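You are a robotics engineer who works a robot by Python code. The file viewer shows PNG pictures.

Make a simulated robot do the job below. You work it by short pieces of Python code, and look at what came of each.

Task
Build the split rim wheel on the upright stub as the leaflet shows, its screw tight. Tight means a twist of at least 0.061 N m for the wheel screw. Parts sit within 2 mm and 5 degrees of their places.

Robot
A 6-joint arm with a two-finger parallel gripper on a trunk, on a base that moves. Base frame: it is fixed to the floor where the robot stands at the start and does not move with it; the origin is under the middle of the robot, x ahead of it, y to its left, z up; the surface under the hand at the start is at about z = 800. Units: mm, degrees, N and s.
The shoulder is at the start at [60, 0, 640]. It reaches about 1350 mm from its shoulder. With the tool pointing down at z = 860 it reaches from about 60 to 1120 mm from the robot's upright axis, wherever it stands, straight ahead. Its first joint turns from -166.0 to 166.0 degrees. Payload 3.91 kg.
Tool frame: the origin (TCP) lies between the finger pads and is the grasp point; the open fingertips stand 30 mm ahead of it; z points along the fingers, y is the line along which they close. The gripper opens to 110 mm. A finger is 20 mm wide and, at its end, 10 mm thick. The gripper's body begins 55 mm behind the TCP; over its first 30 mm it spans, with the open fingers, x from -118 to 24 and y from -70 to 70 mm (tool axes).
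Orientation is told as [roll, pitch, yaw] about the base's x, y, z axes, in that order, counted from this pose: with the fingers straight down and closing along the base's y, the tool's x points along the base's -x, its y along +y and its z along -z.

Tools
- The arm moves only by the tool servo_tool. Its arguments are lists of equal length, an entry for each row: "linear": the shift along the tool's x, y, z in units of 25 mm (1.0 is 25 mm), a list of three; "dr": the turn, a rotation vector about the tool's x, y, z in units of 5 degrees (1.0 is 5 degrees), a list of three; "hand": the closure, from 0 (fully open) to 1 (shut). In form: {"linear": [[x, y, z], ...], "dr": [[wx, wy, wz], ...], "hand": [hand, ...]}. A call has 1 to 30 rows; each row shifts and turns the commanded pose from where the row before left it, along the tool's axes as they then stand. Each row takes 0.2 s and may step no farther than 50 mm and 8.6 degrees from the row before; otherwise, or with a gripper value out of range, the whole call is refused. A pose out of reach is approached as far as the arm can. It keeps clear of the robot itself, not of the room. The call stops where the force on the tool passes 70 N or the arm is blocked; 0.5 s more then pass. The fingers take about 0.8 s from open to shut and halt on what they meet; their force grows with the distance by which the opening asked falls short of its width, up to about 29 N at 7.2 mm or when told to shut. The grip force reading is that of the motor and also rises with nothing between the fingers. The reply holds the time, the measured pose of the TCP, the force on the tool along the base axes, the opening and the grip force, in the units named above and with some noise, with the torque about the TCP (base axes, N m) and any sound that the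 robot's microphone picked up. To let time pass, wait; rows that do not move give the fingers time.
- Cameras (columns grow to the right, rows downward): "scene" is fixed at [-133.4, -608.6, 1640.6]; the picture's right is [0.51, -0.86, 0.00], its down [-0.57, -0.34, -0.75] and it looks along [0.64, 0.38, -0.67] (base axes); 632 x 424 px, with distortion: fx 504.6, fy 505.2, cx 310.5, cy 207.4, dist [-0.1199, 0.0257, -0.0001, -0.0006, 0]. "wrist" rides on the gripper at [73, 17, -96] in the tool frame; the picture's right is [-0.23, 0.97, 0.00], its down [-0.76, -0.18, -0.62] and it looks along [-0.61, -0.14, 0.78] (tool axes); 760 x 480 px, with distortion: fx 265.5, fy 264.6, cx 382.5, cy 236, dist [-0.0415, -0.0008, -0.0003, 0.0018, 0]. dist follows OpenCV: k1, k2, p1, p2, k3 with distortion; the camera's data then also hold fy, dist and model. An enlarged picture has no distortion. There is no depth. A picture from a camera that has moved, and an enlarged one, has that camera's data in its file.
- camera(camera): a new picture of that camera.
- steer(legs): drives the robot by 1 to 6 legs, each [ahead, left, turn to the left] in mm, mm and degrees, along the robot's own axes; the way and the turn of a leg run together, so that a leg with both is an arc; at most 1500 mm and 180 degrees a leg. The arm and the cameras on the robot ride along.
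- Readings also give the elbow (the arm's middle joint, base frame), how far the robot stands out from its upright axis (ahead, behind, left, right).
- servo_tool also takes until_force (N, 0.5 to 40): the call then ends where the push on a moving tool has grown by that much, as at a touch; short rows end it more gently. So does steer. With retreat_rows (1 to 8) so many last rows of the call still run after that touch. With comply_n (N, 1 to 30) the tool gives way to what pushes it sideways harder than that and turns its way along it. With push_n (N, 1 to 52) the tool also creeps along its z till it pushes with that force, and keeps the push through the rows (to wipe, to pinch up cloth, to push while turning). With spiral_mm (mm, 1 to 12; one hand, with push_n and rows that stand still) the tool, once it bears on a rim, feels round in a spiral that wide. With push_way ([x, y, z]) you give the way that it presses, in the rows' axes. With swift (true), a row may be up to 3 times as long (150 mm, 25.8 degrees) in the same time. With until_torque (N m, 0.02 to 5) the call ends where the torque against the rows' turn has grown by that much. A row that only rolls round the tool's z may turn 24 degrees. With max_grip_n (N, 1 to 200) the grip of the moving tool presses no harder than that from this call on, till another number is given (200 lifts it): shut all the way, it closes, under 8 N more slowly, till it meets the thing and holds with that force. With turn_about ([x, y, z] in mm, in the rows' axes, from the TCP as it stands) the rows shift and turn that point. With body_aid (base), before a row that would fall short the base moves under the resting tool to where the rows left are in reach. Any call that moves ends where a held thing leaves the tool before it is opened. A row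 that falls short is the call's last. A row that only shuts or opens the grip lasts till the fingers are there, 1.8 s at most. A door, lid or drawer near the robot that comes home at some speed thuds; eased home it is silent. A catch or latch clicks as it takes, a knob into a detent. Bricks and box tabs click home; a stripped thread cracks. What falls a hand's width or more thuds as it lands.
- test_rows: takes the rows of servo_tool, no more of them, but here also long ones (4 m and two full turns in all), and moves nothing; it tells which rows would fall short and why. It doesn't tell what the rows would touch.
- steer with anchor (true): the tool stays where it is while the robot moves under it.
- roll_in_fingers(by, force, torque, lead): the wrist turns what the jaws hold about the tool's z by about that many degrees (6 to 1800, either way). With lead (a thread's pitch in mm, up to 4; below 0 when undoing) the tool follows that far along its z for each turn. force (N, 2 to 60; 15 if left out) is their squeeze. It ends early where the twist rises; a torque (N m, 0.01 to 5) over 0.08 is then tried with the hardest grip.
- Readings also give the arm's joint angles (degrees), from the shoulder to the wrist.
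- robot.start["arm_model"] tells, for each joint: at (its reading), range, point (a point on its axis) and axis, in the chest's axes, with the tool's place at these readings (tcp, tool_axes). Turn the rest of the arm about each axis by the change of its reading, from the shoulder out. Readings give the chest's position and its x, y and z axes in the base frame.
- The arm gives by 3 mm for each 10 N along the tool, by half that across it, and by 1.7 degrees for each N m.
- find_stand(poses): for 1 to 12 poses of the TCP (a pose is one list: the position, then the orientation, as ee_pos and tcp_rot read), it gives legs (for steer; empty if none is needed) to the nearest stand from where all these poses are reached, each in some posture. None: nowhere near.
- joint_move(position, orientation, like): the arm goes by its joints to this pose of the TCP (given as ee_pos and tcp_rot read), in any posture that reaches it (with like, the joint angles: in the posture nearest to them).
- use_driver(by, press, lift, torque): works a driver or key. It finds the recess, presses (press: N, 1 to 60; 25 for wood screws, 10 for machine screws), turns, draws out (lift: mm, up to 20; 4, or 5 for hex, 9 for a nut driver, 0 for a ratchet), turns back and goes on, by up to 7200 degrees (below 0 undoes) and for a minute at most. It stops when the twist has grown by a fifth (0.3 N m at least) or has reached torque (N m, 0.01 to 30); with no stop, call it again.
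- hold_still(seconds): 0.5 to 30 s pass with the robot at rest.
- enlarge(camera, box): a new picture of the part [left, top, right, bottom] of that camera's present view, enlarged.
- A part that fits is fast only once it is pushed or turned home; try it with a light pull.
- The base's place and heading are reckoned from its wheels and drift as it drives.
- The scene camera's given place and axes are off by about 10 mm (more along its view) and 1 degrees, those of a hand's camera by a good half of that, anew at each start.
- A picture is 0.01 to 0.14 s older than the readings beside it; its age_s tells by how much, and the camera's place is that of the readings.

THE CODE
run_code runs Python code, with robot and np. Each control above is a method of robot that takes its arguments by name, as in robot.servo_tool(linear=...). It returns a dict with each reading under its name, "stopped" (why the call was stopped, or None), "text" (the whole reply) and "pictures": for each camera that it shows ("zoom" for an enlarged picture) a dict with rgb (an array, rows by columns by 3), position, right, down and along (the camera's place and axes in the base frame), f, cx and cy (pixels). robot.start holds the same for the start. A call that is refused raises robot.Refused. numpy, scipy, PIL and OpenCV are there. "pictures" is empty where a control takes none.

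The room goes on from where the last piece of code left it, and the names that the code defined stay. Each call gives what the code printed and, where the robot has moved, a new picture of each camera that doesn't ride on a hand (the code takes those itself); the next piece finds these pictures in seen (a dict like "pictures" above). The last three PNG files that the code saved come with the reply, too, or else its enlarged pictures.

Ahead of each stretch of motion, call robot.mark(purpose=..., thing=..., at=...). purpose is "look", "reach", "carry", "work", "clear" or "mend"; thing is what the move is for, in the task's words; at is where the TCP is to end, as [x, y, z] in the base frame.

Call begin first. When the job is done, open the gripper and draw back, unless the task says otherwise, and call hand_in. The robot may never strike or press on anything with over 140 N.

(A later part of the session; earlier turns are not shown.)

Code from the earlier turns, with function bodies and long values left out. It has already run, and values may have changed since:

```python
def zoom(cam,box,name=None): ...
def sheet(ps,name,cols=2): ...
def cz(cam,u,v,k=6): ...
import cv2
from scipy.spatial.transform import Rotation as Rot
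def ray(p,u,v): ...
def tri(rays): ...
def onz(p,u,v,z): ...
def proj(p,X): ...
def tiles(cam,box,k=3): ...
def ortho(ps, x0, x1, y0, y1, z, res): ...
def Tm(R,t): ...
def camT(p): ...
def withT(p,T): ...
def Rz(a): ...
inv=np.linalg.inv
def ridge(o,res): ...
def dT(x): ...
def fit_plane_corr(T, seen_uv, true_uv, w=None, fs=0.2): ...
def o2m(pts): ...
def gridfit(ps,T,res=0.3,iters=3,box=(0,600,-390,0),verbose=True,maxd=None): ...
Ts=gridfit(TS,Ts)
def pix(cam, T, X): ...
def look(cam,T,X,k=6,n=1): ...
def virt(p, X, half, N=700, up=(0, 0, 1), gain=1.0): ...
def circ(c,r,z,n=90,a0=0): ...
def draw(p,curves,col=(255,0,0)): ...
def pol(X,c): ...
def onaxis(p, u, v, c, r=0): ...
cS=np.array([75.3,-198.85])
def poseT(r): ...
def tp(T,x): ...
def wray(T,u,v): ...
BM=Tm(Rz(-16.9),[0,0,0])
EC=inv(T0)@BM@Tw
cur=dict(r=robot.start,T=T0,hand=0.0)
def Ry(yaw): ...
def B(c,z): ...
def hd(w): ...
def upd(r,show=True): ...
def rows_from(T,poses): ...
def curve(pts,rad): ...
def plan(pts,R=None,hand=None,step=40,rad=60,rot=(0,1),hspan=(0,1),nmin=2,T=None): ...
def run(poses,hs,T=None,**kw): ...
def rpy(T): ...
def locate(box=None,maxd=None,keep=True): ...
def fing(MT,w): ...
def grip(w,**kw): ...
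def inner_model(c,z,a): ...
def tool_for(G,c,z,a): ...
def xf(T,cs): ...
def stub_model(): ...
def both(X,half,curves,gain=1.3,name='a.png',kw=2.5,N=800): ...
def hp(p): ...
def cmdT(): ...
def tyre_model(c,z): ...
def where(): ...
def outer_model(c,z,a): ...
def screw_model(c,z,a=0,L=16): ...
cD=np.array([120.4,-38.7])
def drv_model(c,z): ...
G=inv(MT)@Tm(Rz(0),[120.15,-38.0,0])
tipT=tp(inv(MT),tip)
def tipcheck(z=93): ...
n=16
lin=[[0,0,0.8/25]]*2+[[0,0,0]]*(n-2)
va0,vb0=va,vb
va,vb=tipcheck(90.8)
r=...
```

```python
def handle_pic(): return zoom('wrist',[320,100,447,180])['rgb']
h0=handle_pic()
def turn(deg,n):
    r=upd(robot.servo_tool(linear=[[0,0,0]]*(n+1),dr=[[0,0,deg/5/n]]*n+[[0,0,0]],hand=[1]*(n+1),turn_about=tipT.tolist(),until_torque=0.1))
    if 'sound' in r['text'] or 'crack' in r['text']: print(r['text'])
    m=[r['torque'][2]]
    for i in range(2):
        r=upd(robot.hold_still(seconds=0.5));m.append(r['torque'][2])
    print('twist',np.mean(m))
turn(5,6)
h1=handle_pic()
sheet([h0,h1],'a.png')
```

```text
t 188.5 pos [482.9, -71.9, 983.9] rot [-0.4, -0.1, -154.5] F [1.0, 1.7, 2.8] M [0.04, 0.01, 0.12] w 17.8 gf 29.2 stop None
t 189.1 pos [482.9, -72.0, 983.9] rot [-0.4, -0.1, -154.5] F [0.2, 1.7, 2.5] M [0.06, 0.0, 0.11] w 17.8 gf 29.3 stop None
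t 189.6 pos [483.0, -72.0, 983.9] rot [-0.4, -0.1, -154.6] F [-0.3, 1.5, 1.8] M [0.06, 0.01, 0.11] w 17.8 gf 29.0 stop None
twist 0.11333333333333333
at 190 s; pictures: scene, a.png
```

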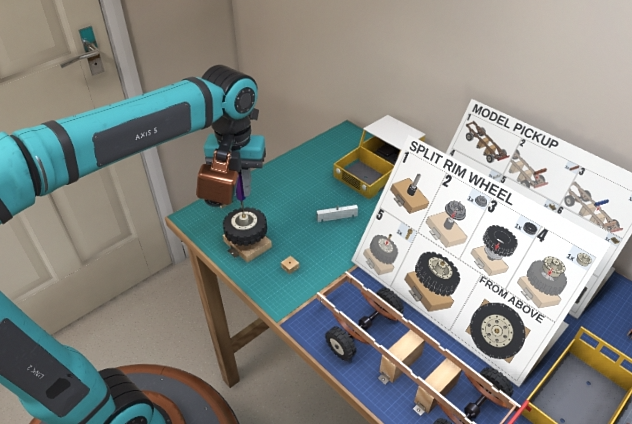

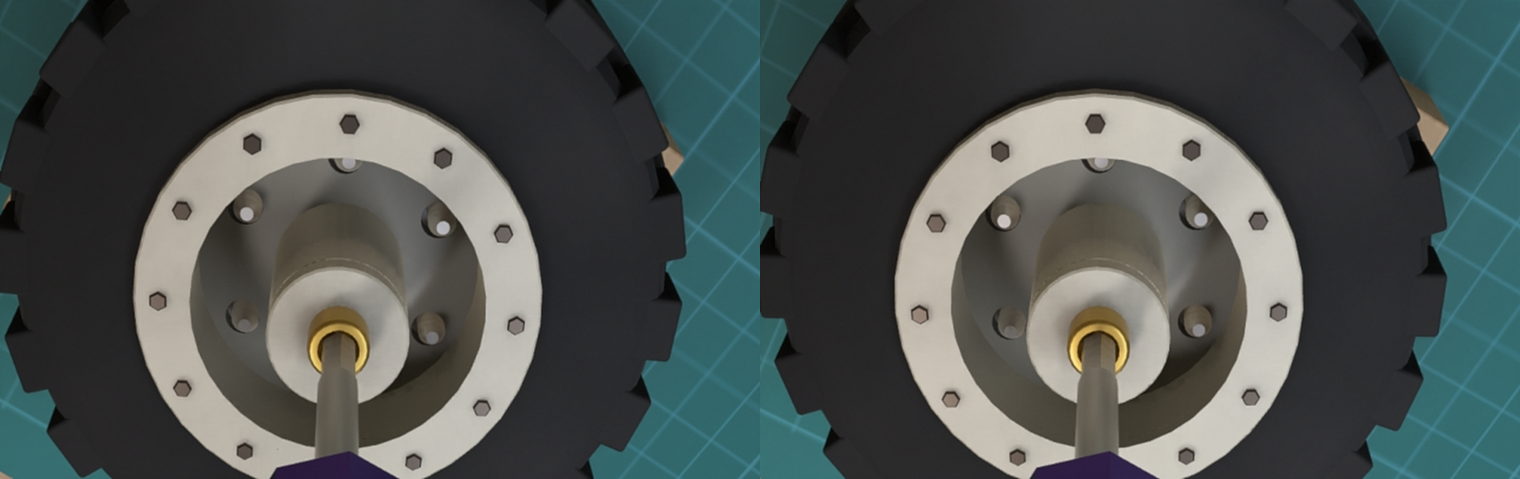

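```python
Tv=cur['V'].copy()
Tt=tool_for(G,cD,55+7-4.6,0)
robot.mark(purpose='carry',thing='hex driver back to its block',at=tool_for(G,cD,0,0)[:3,3].tolist())
pre=[Tm(Rz(a)@Tv[:3,:3],Tv[:3,3]+[0,0,z]) for a,z in ((0.8,0.6),(1.2,3),(1.2,8))]
C=curve([pre[-1][:3,3],Tv[:3,3]+[0,0,22],Tt[:3,3]+[0,0,35],Tt[:3,3]],30)
s=np.r_[0,np.cumsum(np.linalg.norm(np.diff(C,axis=0),axis=1))]
n=23
v=np.minimum(1,np.minimum(np.arange(n)+2.0,(n-np.arange(n)-0.3))/4);f=np.cumsum(v)/v.sum()
w=np.minimum(1,np.minimum(np.arange(n)+0.7,(n-np.arange(n)-0.7))/3);g=np.cumsum(w)/w.sum()
rv=Rot.from_matrix(pre[-1][:3,:3].T@Tt[:3,:3]).as_rotvec();print(np.degrees(rv),np.degrees(np.linalg.norm(rv))/w.sum())
P=pre+[Tm(pre[-1][:3,:3]@Rot.from_rotvec(rv*b).as_matrix(),[np.interp(a*s[-1],s,C[:,k]) for k in range(3)]) for a,b in zip(f,g)]
print(np.array([np.r_[tp(inv(BM)@p,tipT),rpy(p)[2]] for p in P]))
assert rv[2]<0
r=run(P,[1.0]*len(P),T=Tv);print(r['text'])
T1=locate();O=where();print('tip',tp(T1@inv(EC),tipT)-[*cD,55])
a,b=both([*cD,60],22,xf(O,[circ([-0.11,0],2.25,4.59,6)])+[circ(cD,3.5,55)],gain=1.2,kw=6)
```

```text
[  -0.48   -0.19 -153.59] 7.67971519713051
[[  75.01 -199.1    88.87 -148.58]
 [  75.   -199.1    91.27 -148.18]
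 [  75.   -199.1    96.27 -148.18]
 [  75.   -199.05  101.17 -146.39]
 [  76.23 -194.51  106.34 -142.04]
 [  78.76 -185.28  108.2  -135.13]
 [  81.34 -175.85  108.25 -127.45]
 [  83.92 -166.45  107.58 -119.77]
 [  86.51 -157.07  106.81 -112.09]
 [  89.1  -147.7   106.03 -104.41]
 [  91.69 -138.34  105.26  -96.73]
 [  94.3  -128.98  104.48  -89.05]
 [  96.91 -119.64  103.71  -81.37]
 [  99.54 -110.3   102.94  -73.69]
 [ 102.18 -100.96  102.16  -66.01]
 [ 104.83  -91.63  101.39  -58.33]
 [ 107.49  -82.3   100.61  -50.65]
 [ 110.16  -72.97   99.84  -42.97]
 [ 112.84  -63.65   98.94  -35.29]
 [ 115.45  -54.62   96.43  -27.61]
 [ 117.74  -46.77   91.19  -19.93]
 [ 119.32  -41.45   83.2   -12.25]
 [ 120.05  -39.16   74.48   -4.57]
 [ 120.24  -38.7    67.88    1.32]
 [ 120.28  -38.7    63.71    4.64]
 [ 120.29  -38.7    61.99    5.41]]
t 195.2 pos [587.8, 61.5, 955.5] rot [-0.2, 0.0, -0.4] F [-0.5, 1.1, -0.5] M [0.03, -0.01, -0.04] w 17.8 gf 29.3 stop None
t: 195.2
ee_pos: [587.8, 61.5, 955.5]
tcp_rot: [-0.2, 0.0, -0.4]
contact_force: [-0.5, 1.1, -0.5]
torque: [0.03, -0.01, -0.04]
grip_width: 17.8
grasp_force: 29.3
joint angles: [-6.7, -6.0, 0.0, 108.2, -0.2, 77.6, 7.1]
elbow: [41.2, -1.6, 1234.7]
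joints allow a turn about the tool's z of: [160.0, -180.0]
robot x, y, heading: [-2.0, 1.4, -0.2]
stands out: [711.0, 305.0, 305.0, 305.0]
chest position: [61.5, -0.1, 638.9]
chest axes: [[1.0, 0.0, -0.0026], [0.0, 1.0, -0.0002], [0.0026, 0.0002, 1.0]]
grid 723 med err 0.051 90% 0.157
seen tcp [588.16  60.47 956.81] [-0.09  0.18 -0.39] | read [587.8  61.5 955.5] [-0.2  0.  -0.4] | diff [ 0.36 -1.03  1.31]
by camera data [588.9   59.97 956.29] [ 0.01  0.15 -0.29]
held [136.16 -43.46  56.67] [-0.26  0.28 -5.81] off stub [ 60.86 155.39]
tip [15.68 -4.73  6.25]
at 195 s; pictures: scene, a.png
```

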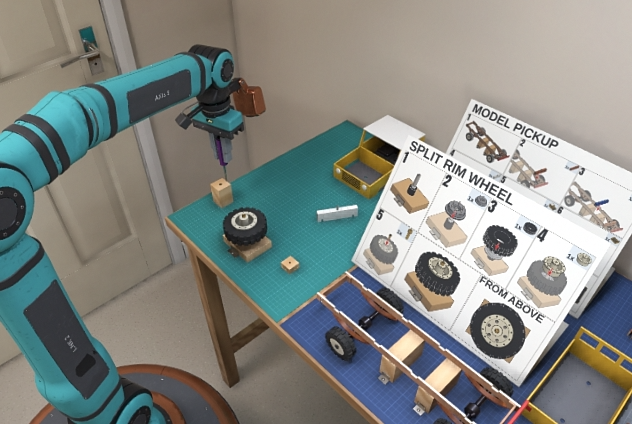

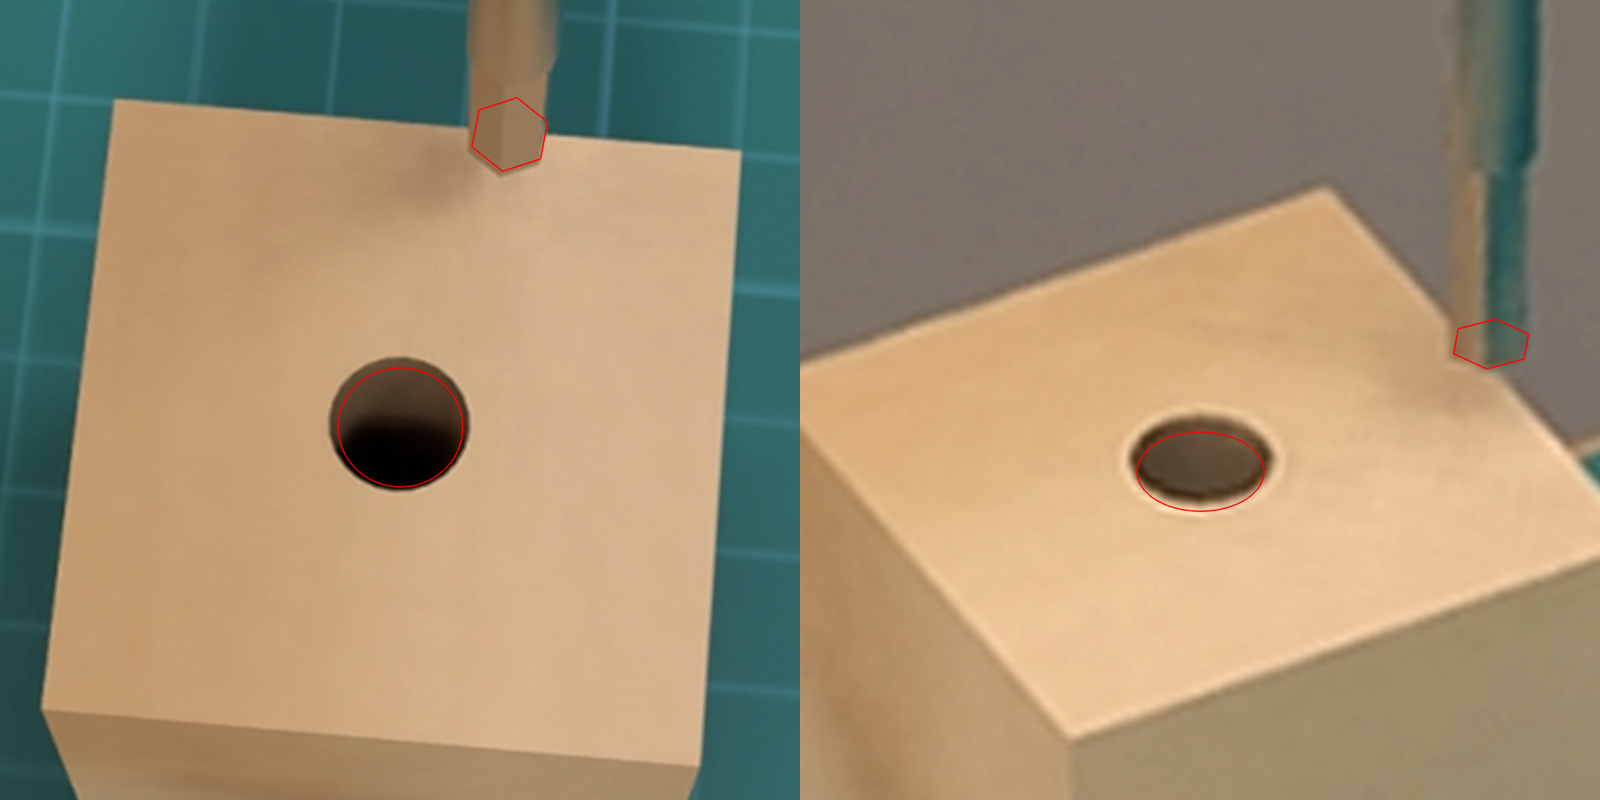

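```python
cH=np.array([120.45,-38.6])
Tt=tool_for(G,cH,55.7+3-4.6,0)
P,H=plan([Tt[:3,3]],Tt[:3,:3],step=9,T=cur['V'])
r=run(P,H,T=cur['V'])
T1=locate();e=tp(T1@inv(EC),tipT)-[*cH,55.7];print('tip',e)
if np.hypot(*e[:2])<2:
    c2=cH+0.25*e[:2]
    zs=[53,50.5,46,41,36,31,26,21,16,11,6,2.5,0.5,-1]
    P=[tool_for(G,c2,z,0) for z in zs]
    r=run(P,[1.0]*len(P),T=cur['V'],until_force=4)
    T1=locate()
O=where()
a,b=both([*cD,80],55,xf(O,drv_model([0,0],0)),gain=1.2,kw=2)
```

```text
t 196.1 pos [574.4, 69.5, 950.9] rot [-0.1, -0.3, 5.5] F [0.7, 0.0, -0.8] M [0.01, -0.02, 0.03] w 17.8 gf 29.0 stop None
grid 760 med err 0.049 90% 0.147
seen tcp [574.53  69.27 952.85] [ 0.01 -0.21  5.37] | read [574.4  69.5 950.9] [-0.1 -0.3  5.5] | diff [ 0.13 -0.23  1.95]
by camera data [574.24  69.45 952.92] [ 0.11 -0.2   5.62]
tip [ 0.65 -0.07  1.6 ]
t 199.2 pos [571.9, 72.0, 899.4] rot [0.0, -0.3, 5.5] F [0.6, 0.3, 1.3] M [0.05, 0.0, -0.01] w 17.8 gf 29.1 stop None
grid 488 med err 0.049 90% 0.149
seen tcp [573.08  70.09 900.59] [ 0.06 -0.2   5.63] | read [571.9  72.  899.4] [-0.  -0.3  5.5] | diff [ 1.18 -1.91  1.19]
by camera data [574.25  69.79 900.73] [ 0.14 -0.15  5.7 ]
held [119.53 -38.23   0.45] [ 0.02 -0.02  0.22] off stub [ 44.23 160.62]
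at 199 s; pictures: scene, a.png
```

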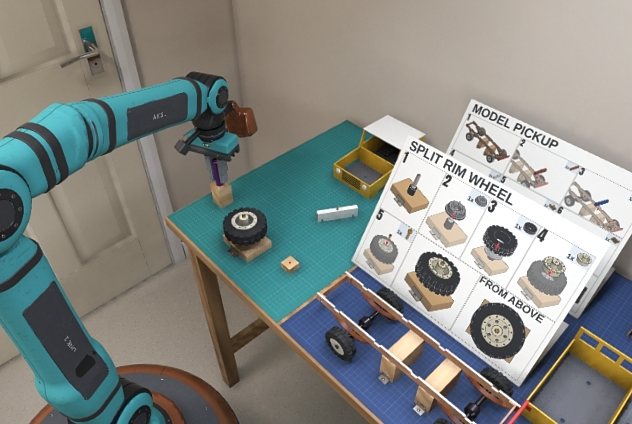

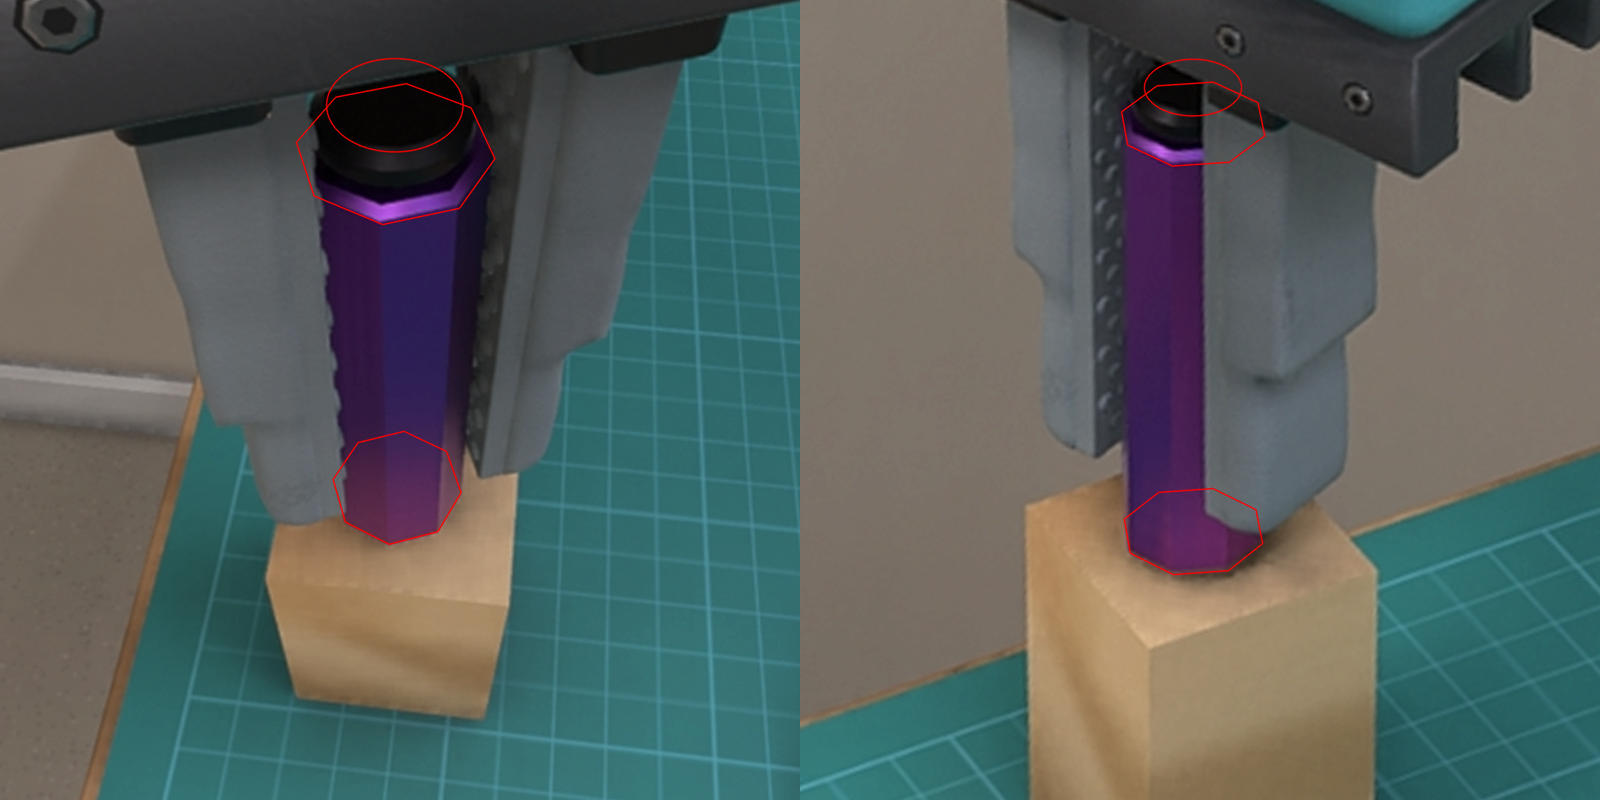

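```python
Tv=cur['V'].copy();tgt=Tv[:3,3]+[0,0,150]
robot.mark(purpose='clear',thing='hex driver',at=tgt.tolist())
r=grip(44)
P,H=plan([tgt],None,0.0,step=36,T=Tv)
r=run(P,H,T=Tv);print(r['text'])
T1=locate()
cs=outer_model(cS,54.7,30)[:3]+outer_model(cS,54.7,30)[11:]+tyre_model(cS,42.6)[2:]+screw_model(cS,90.8)[:2]
a,b=both([*cS,65],58,cs,gain=1.2,kw=4)
sheet([a,b],'b.png')
fin=robot.camera(camera='scene')['pictures']['scene']['rgb'];st=robot.start['pictures']['scene']['rgb']
sheet([st,fin,np.clip(np.abs(fin.astype(int)-st)*3,0,255).astype(np.uint8),zoom('scene',[180,130,380,330])],'c.png')
```

```text
t 199.7 pos [573.0, 71.2, 898.5] rot [0.0, -0.2, 5.5] F [-0.3, -0.5, 0.3] M [0.01, -0.02, -0.03] w 44.1 gf 0.1 stop None
t 201.4 pos [570.5, 70.6, 1049.6] rot [-0.1, -0.3, 5.5] F [-0.7, 0.3, -0.4] M [0.0, 0.02, 0.01] w 109.8 gf 0.1 stop None
t: 201.4
ee_pos: [570.5, 70.6, 1049.6]
tcp_rot: [-0.1, -0.3, 5.5]
contact_force: [-0.7, 0.3, -0.4]
torque: [0.0, 0.02, 0.01]
grip_width: 109.8
grasp_force: 0.1
joint angles: [-7.9, -8.0, 0.0, 100.6, -0.1, 87.0, 2.3]
elbow: [24.4, -2.7, 1230.0]
joints allow a turn about the tool's z of: [170.0, -170.0]
robot x, y, heading: [-2.0, 1.4, -0.2]
stands out: [697.0, 305.0, 305.0, 305.0]
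chest position: [61.4, -0.1, 638.9]
chest axes: [[1.0, 0.0, -0.0023], [0.0, 1.0, -0.0002], [0.0023, 0.0002, 1.0]]
grid 1190 med err 0.066 90% 0.168
seen tcp [ 571.01   70.33 1048.52] [ 0.05 -0.17  5.61] | read [ 570.5   70.6 1049.6] [-0.1 -0.3  5.5] | diff [ 0.51 -0.27 -1.08]
by camera data [ 571.45   70.16 1048.94] [ 0.1  -0.15  5.65]
at 201 s; pictures: scene, a.png, b.png, c.png
```

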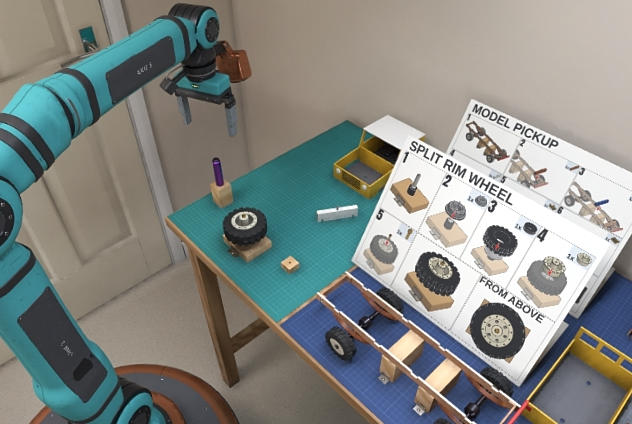

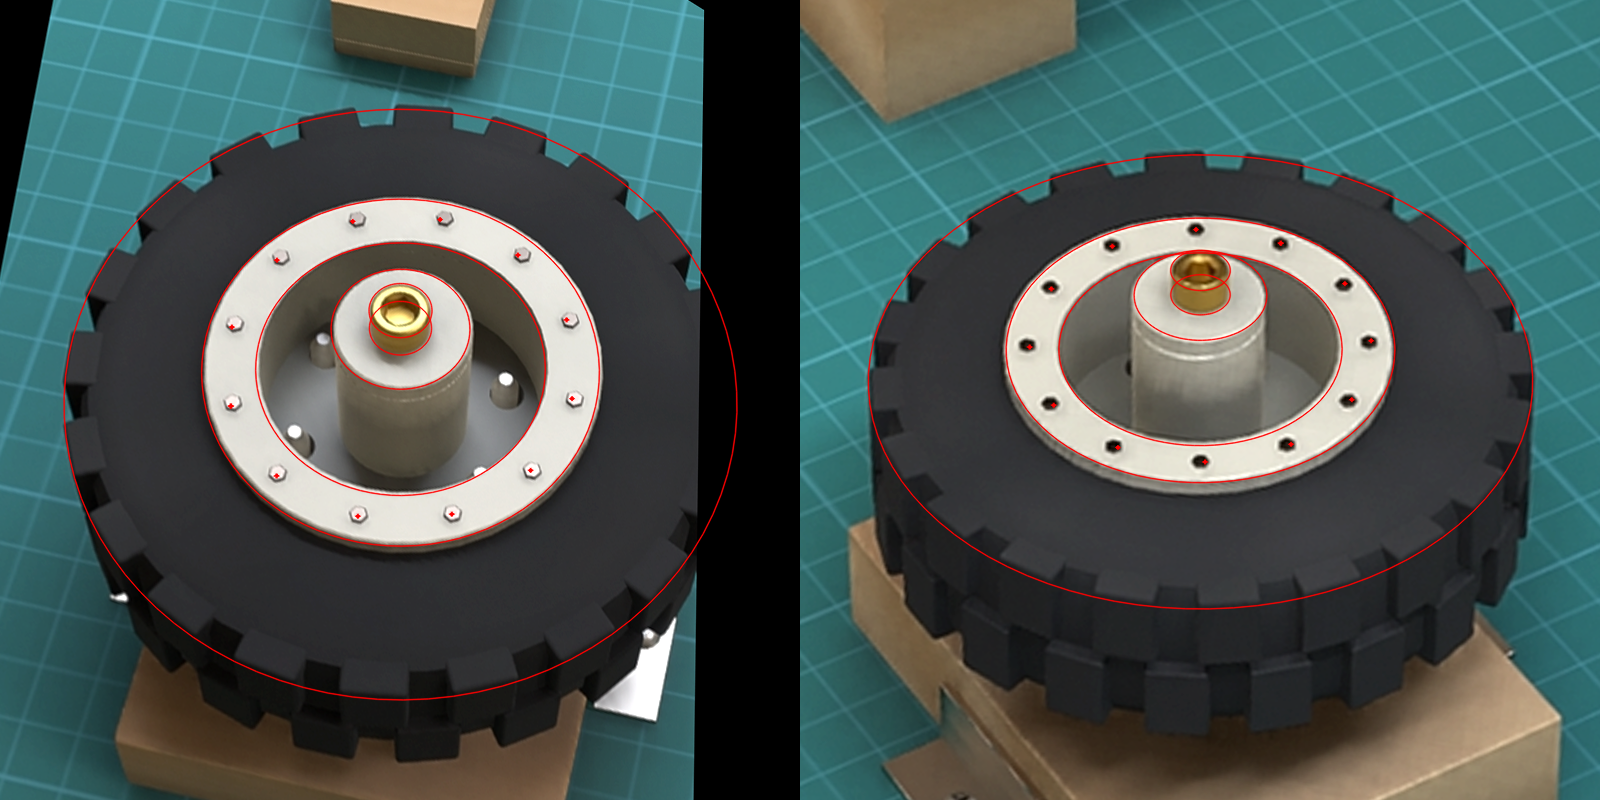

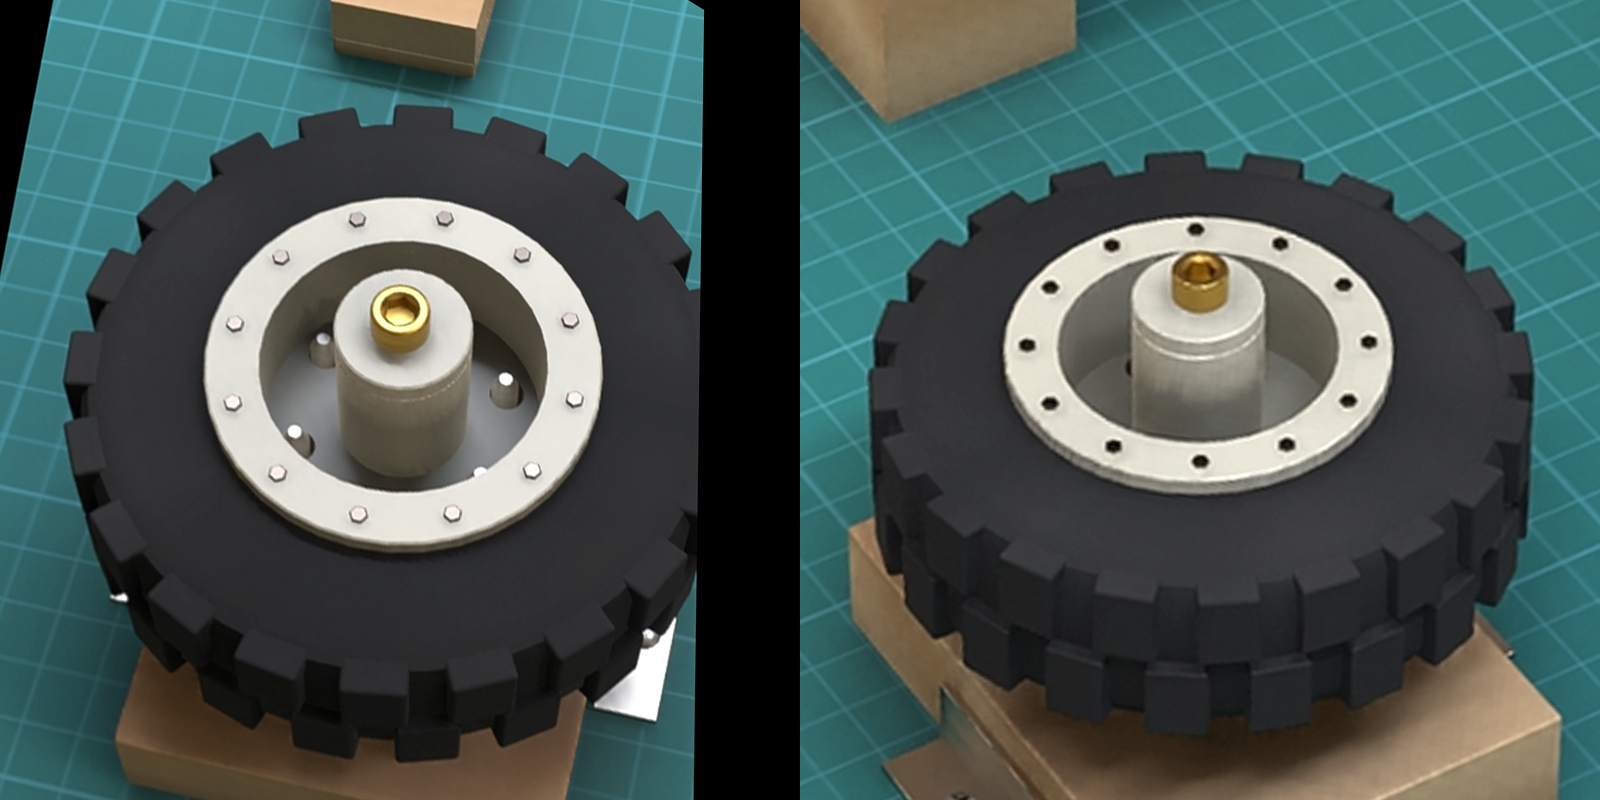

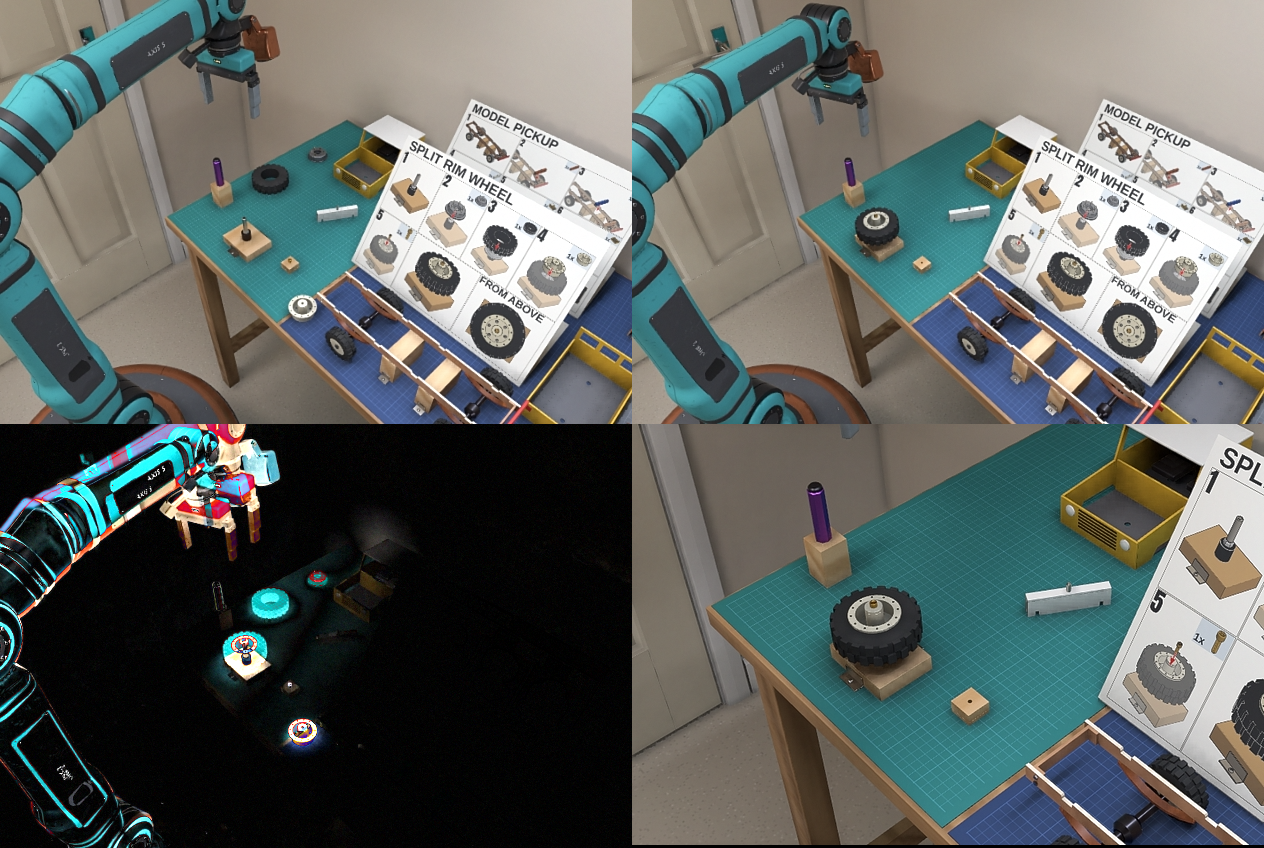

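```python
pw=look('wrist',T1,[*cS,90],6,6);ps=look('scene',Ts,[*cS,90],6,6)
ims=[]
for p,z in ((pw,90.3),(ps,90.3),(va,90.3),(pw,88.3)):
    o=ortho(p,cS[0]-5,cS[0]+5,cS[1]-5,cS[1]+5,z,10/600)
    o=np.ascontiguousarray(o[:600,:600])
    for k in range(6):
        t=np.radians(20+60*k)
        cv2.line(o,(int(300-165*np.sin(t)),int(300-165*np.cos(t))),(int(300-280*np.sin(t)),int(300-280*np.cos(t))),(255,0,0),1,cv2.LINE_AA)
    ims.append(o)
sheet(ims,'a.png')
```

```text
at 201 s; pictures: a.png
```

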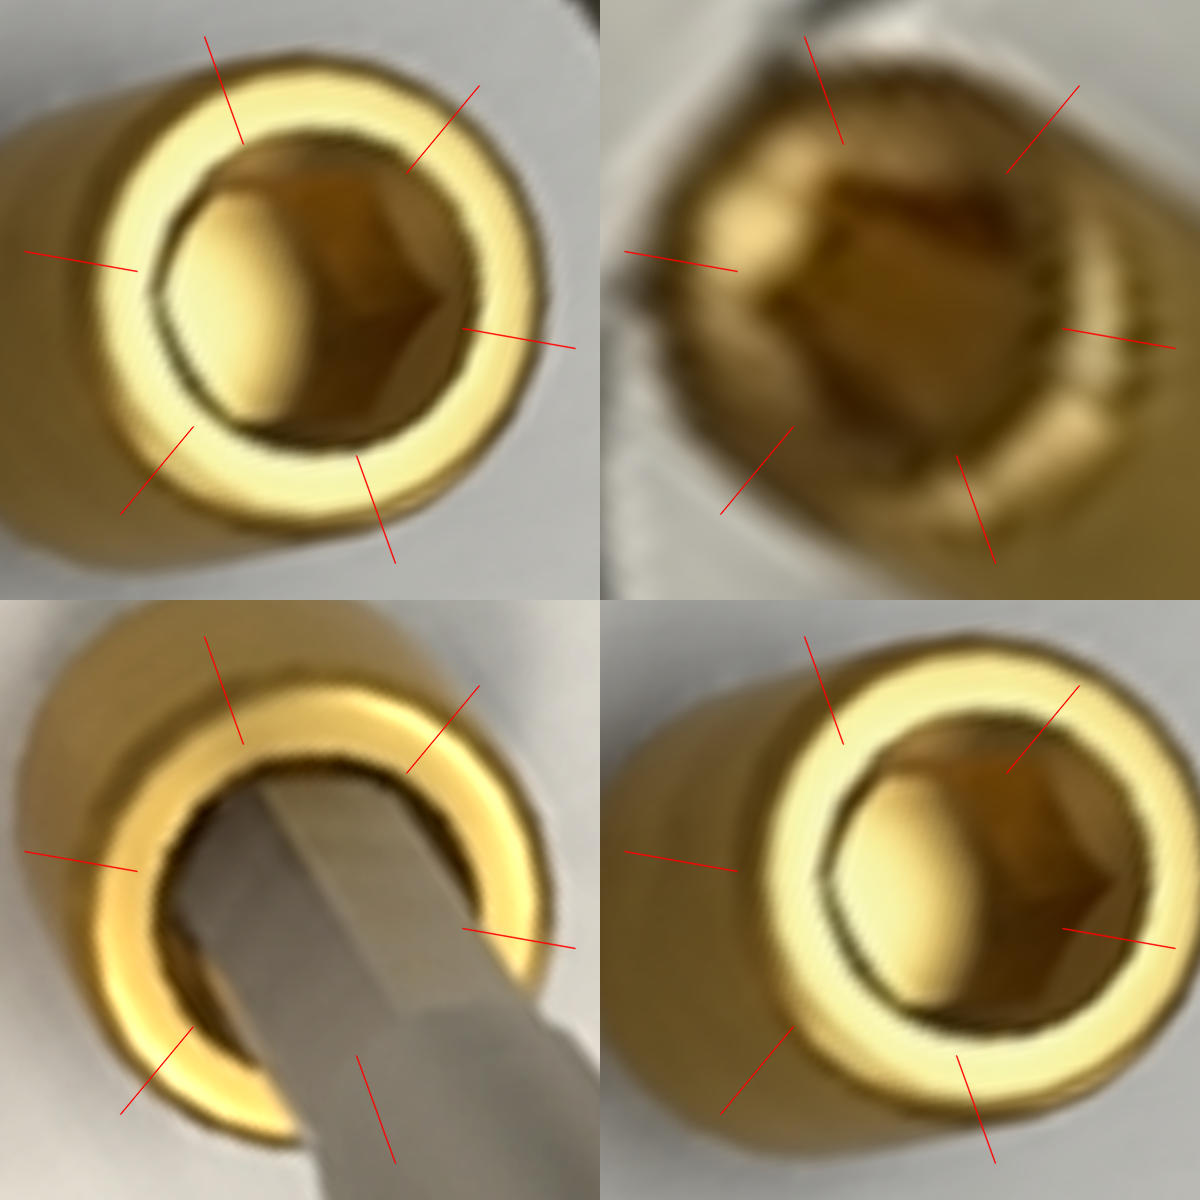

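```python
def enh(im): return (255*(im/255.)**0.55).astype(np.uint8)
def crop(im,u,v,h,N=500): return cv2.resize(im[v-h:v+h,u-h:u+h],(N,N),interpolation=cv2.INTER_CUBIC)
def oo(p,z=90.3): return np.ascontiguousarray(ortho(p,cS[0]-5,cS[0]+5,cS[1]-5,cS[1]+5,z,10/500)[:500,:500])
sheet([enh(oo(va0)),enh(oo(va)),enh(oo(pw)),enh(crop(h0,339,347,38)),enh(crop(h1,339,347,38)),enh(oo(ps)),enh(oo(vb0)),enh(oo(vb))],'a.png',3)
import os;print(sorted(os.listdir('.'))[-40:])
```

```text
['.link', '.mark', '.new', '.shown', 'a.png', 'b.png', 'c.png', 'now.json', 'pics', 'printed.txt']
at 201 s; pictures: a.png
```

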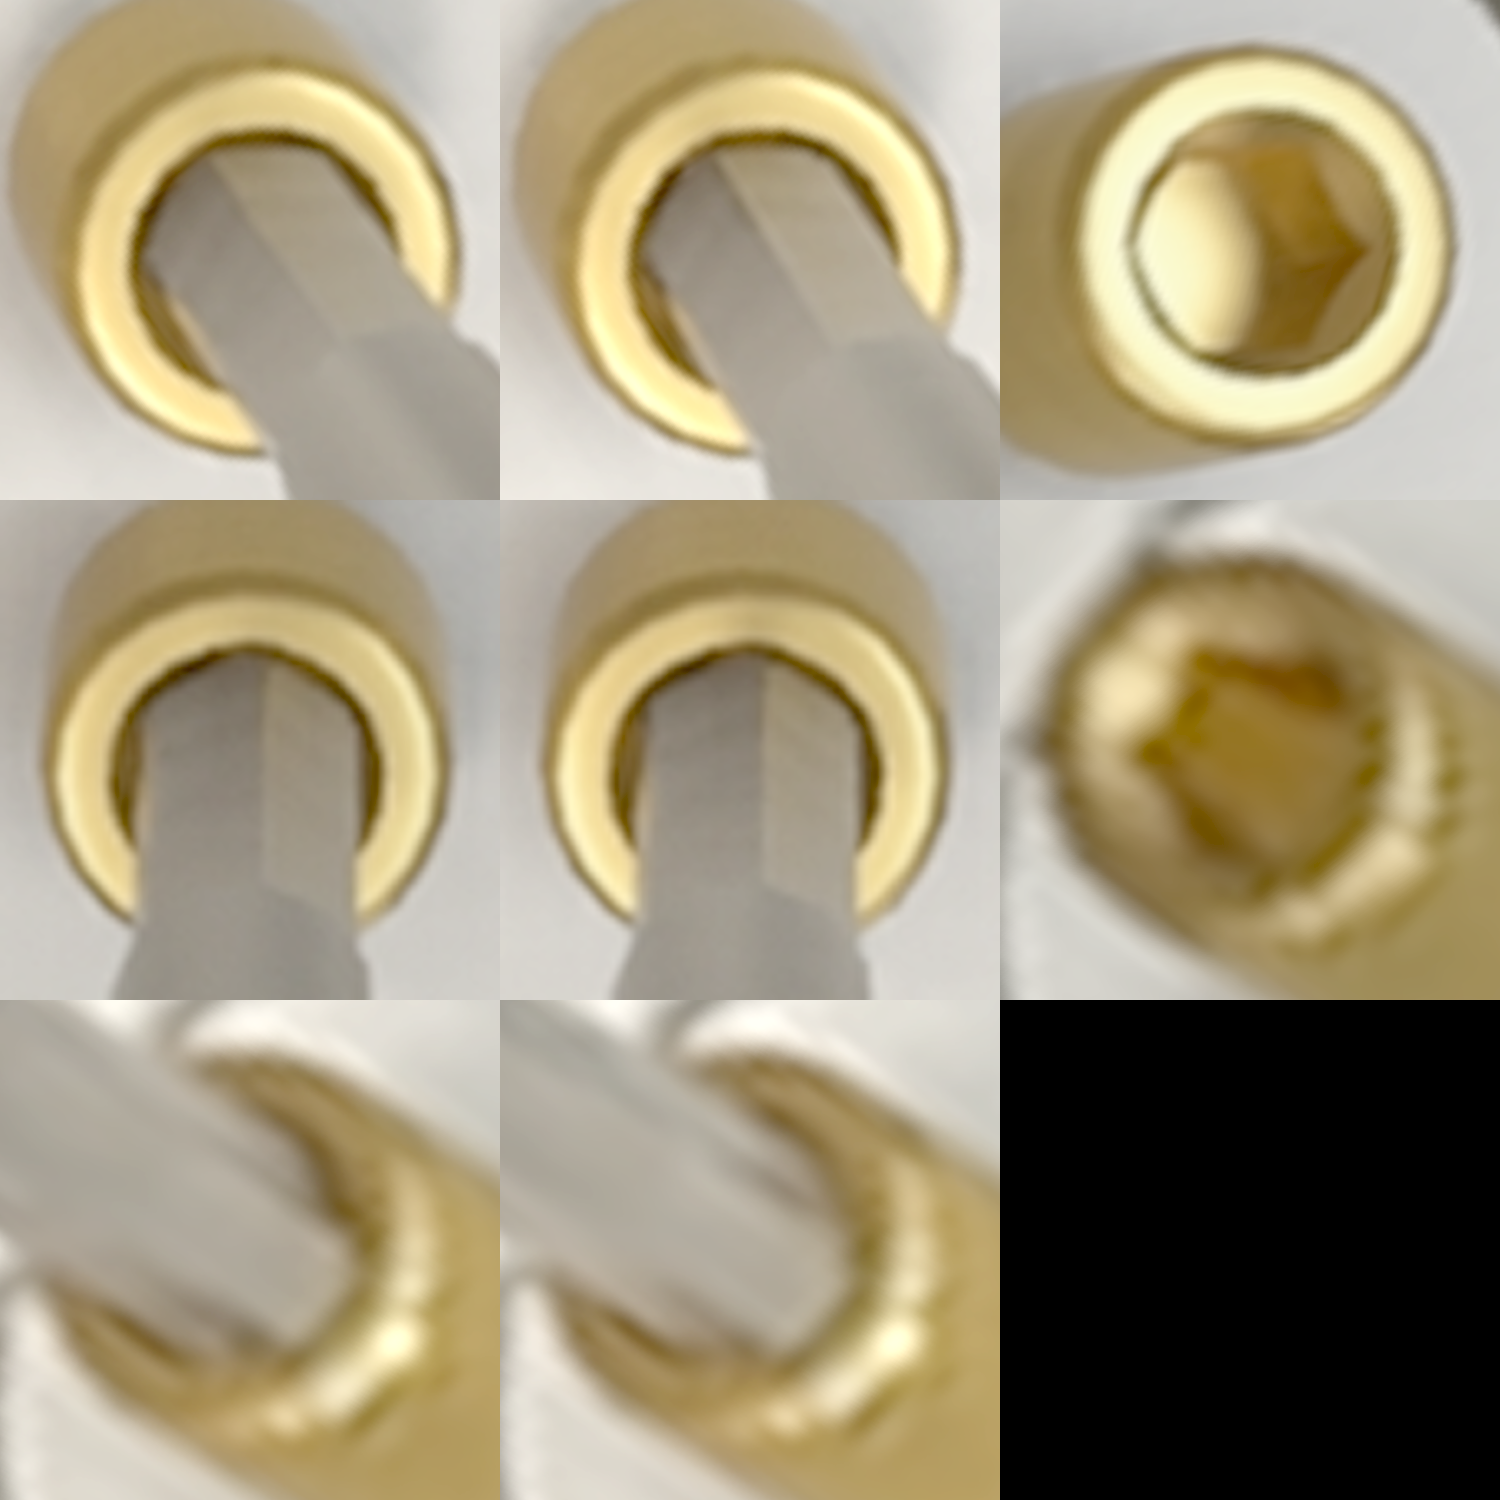

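Request:
hand_in()

```text
Handed in.
```

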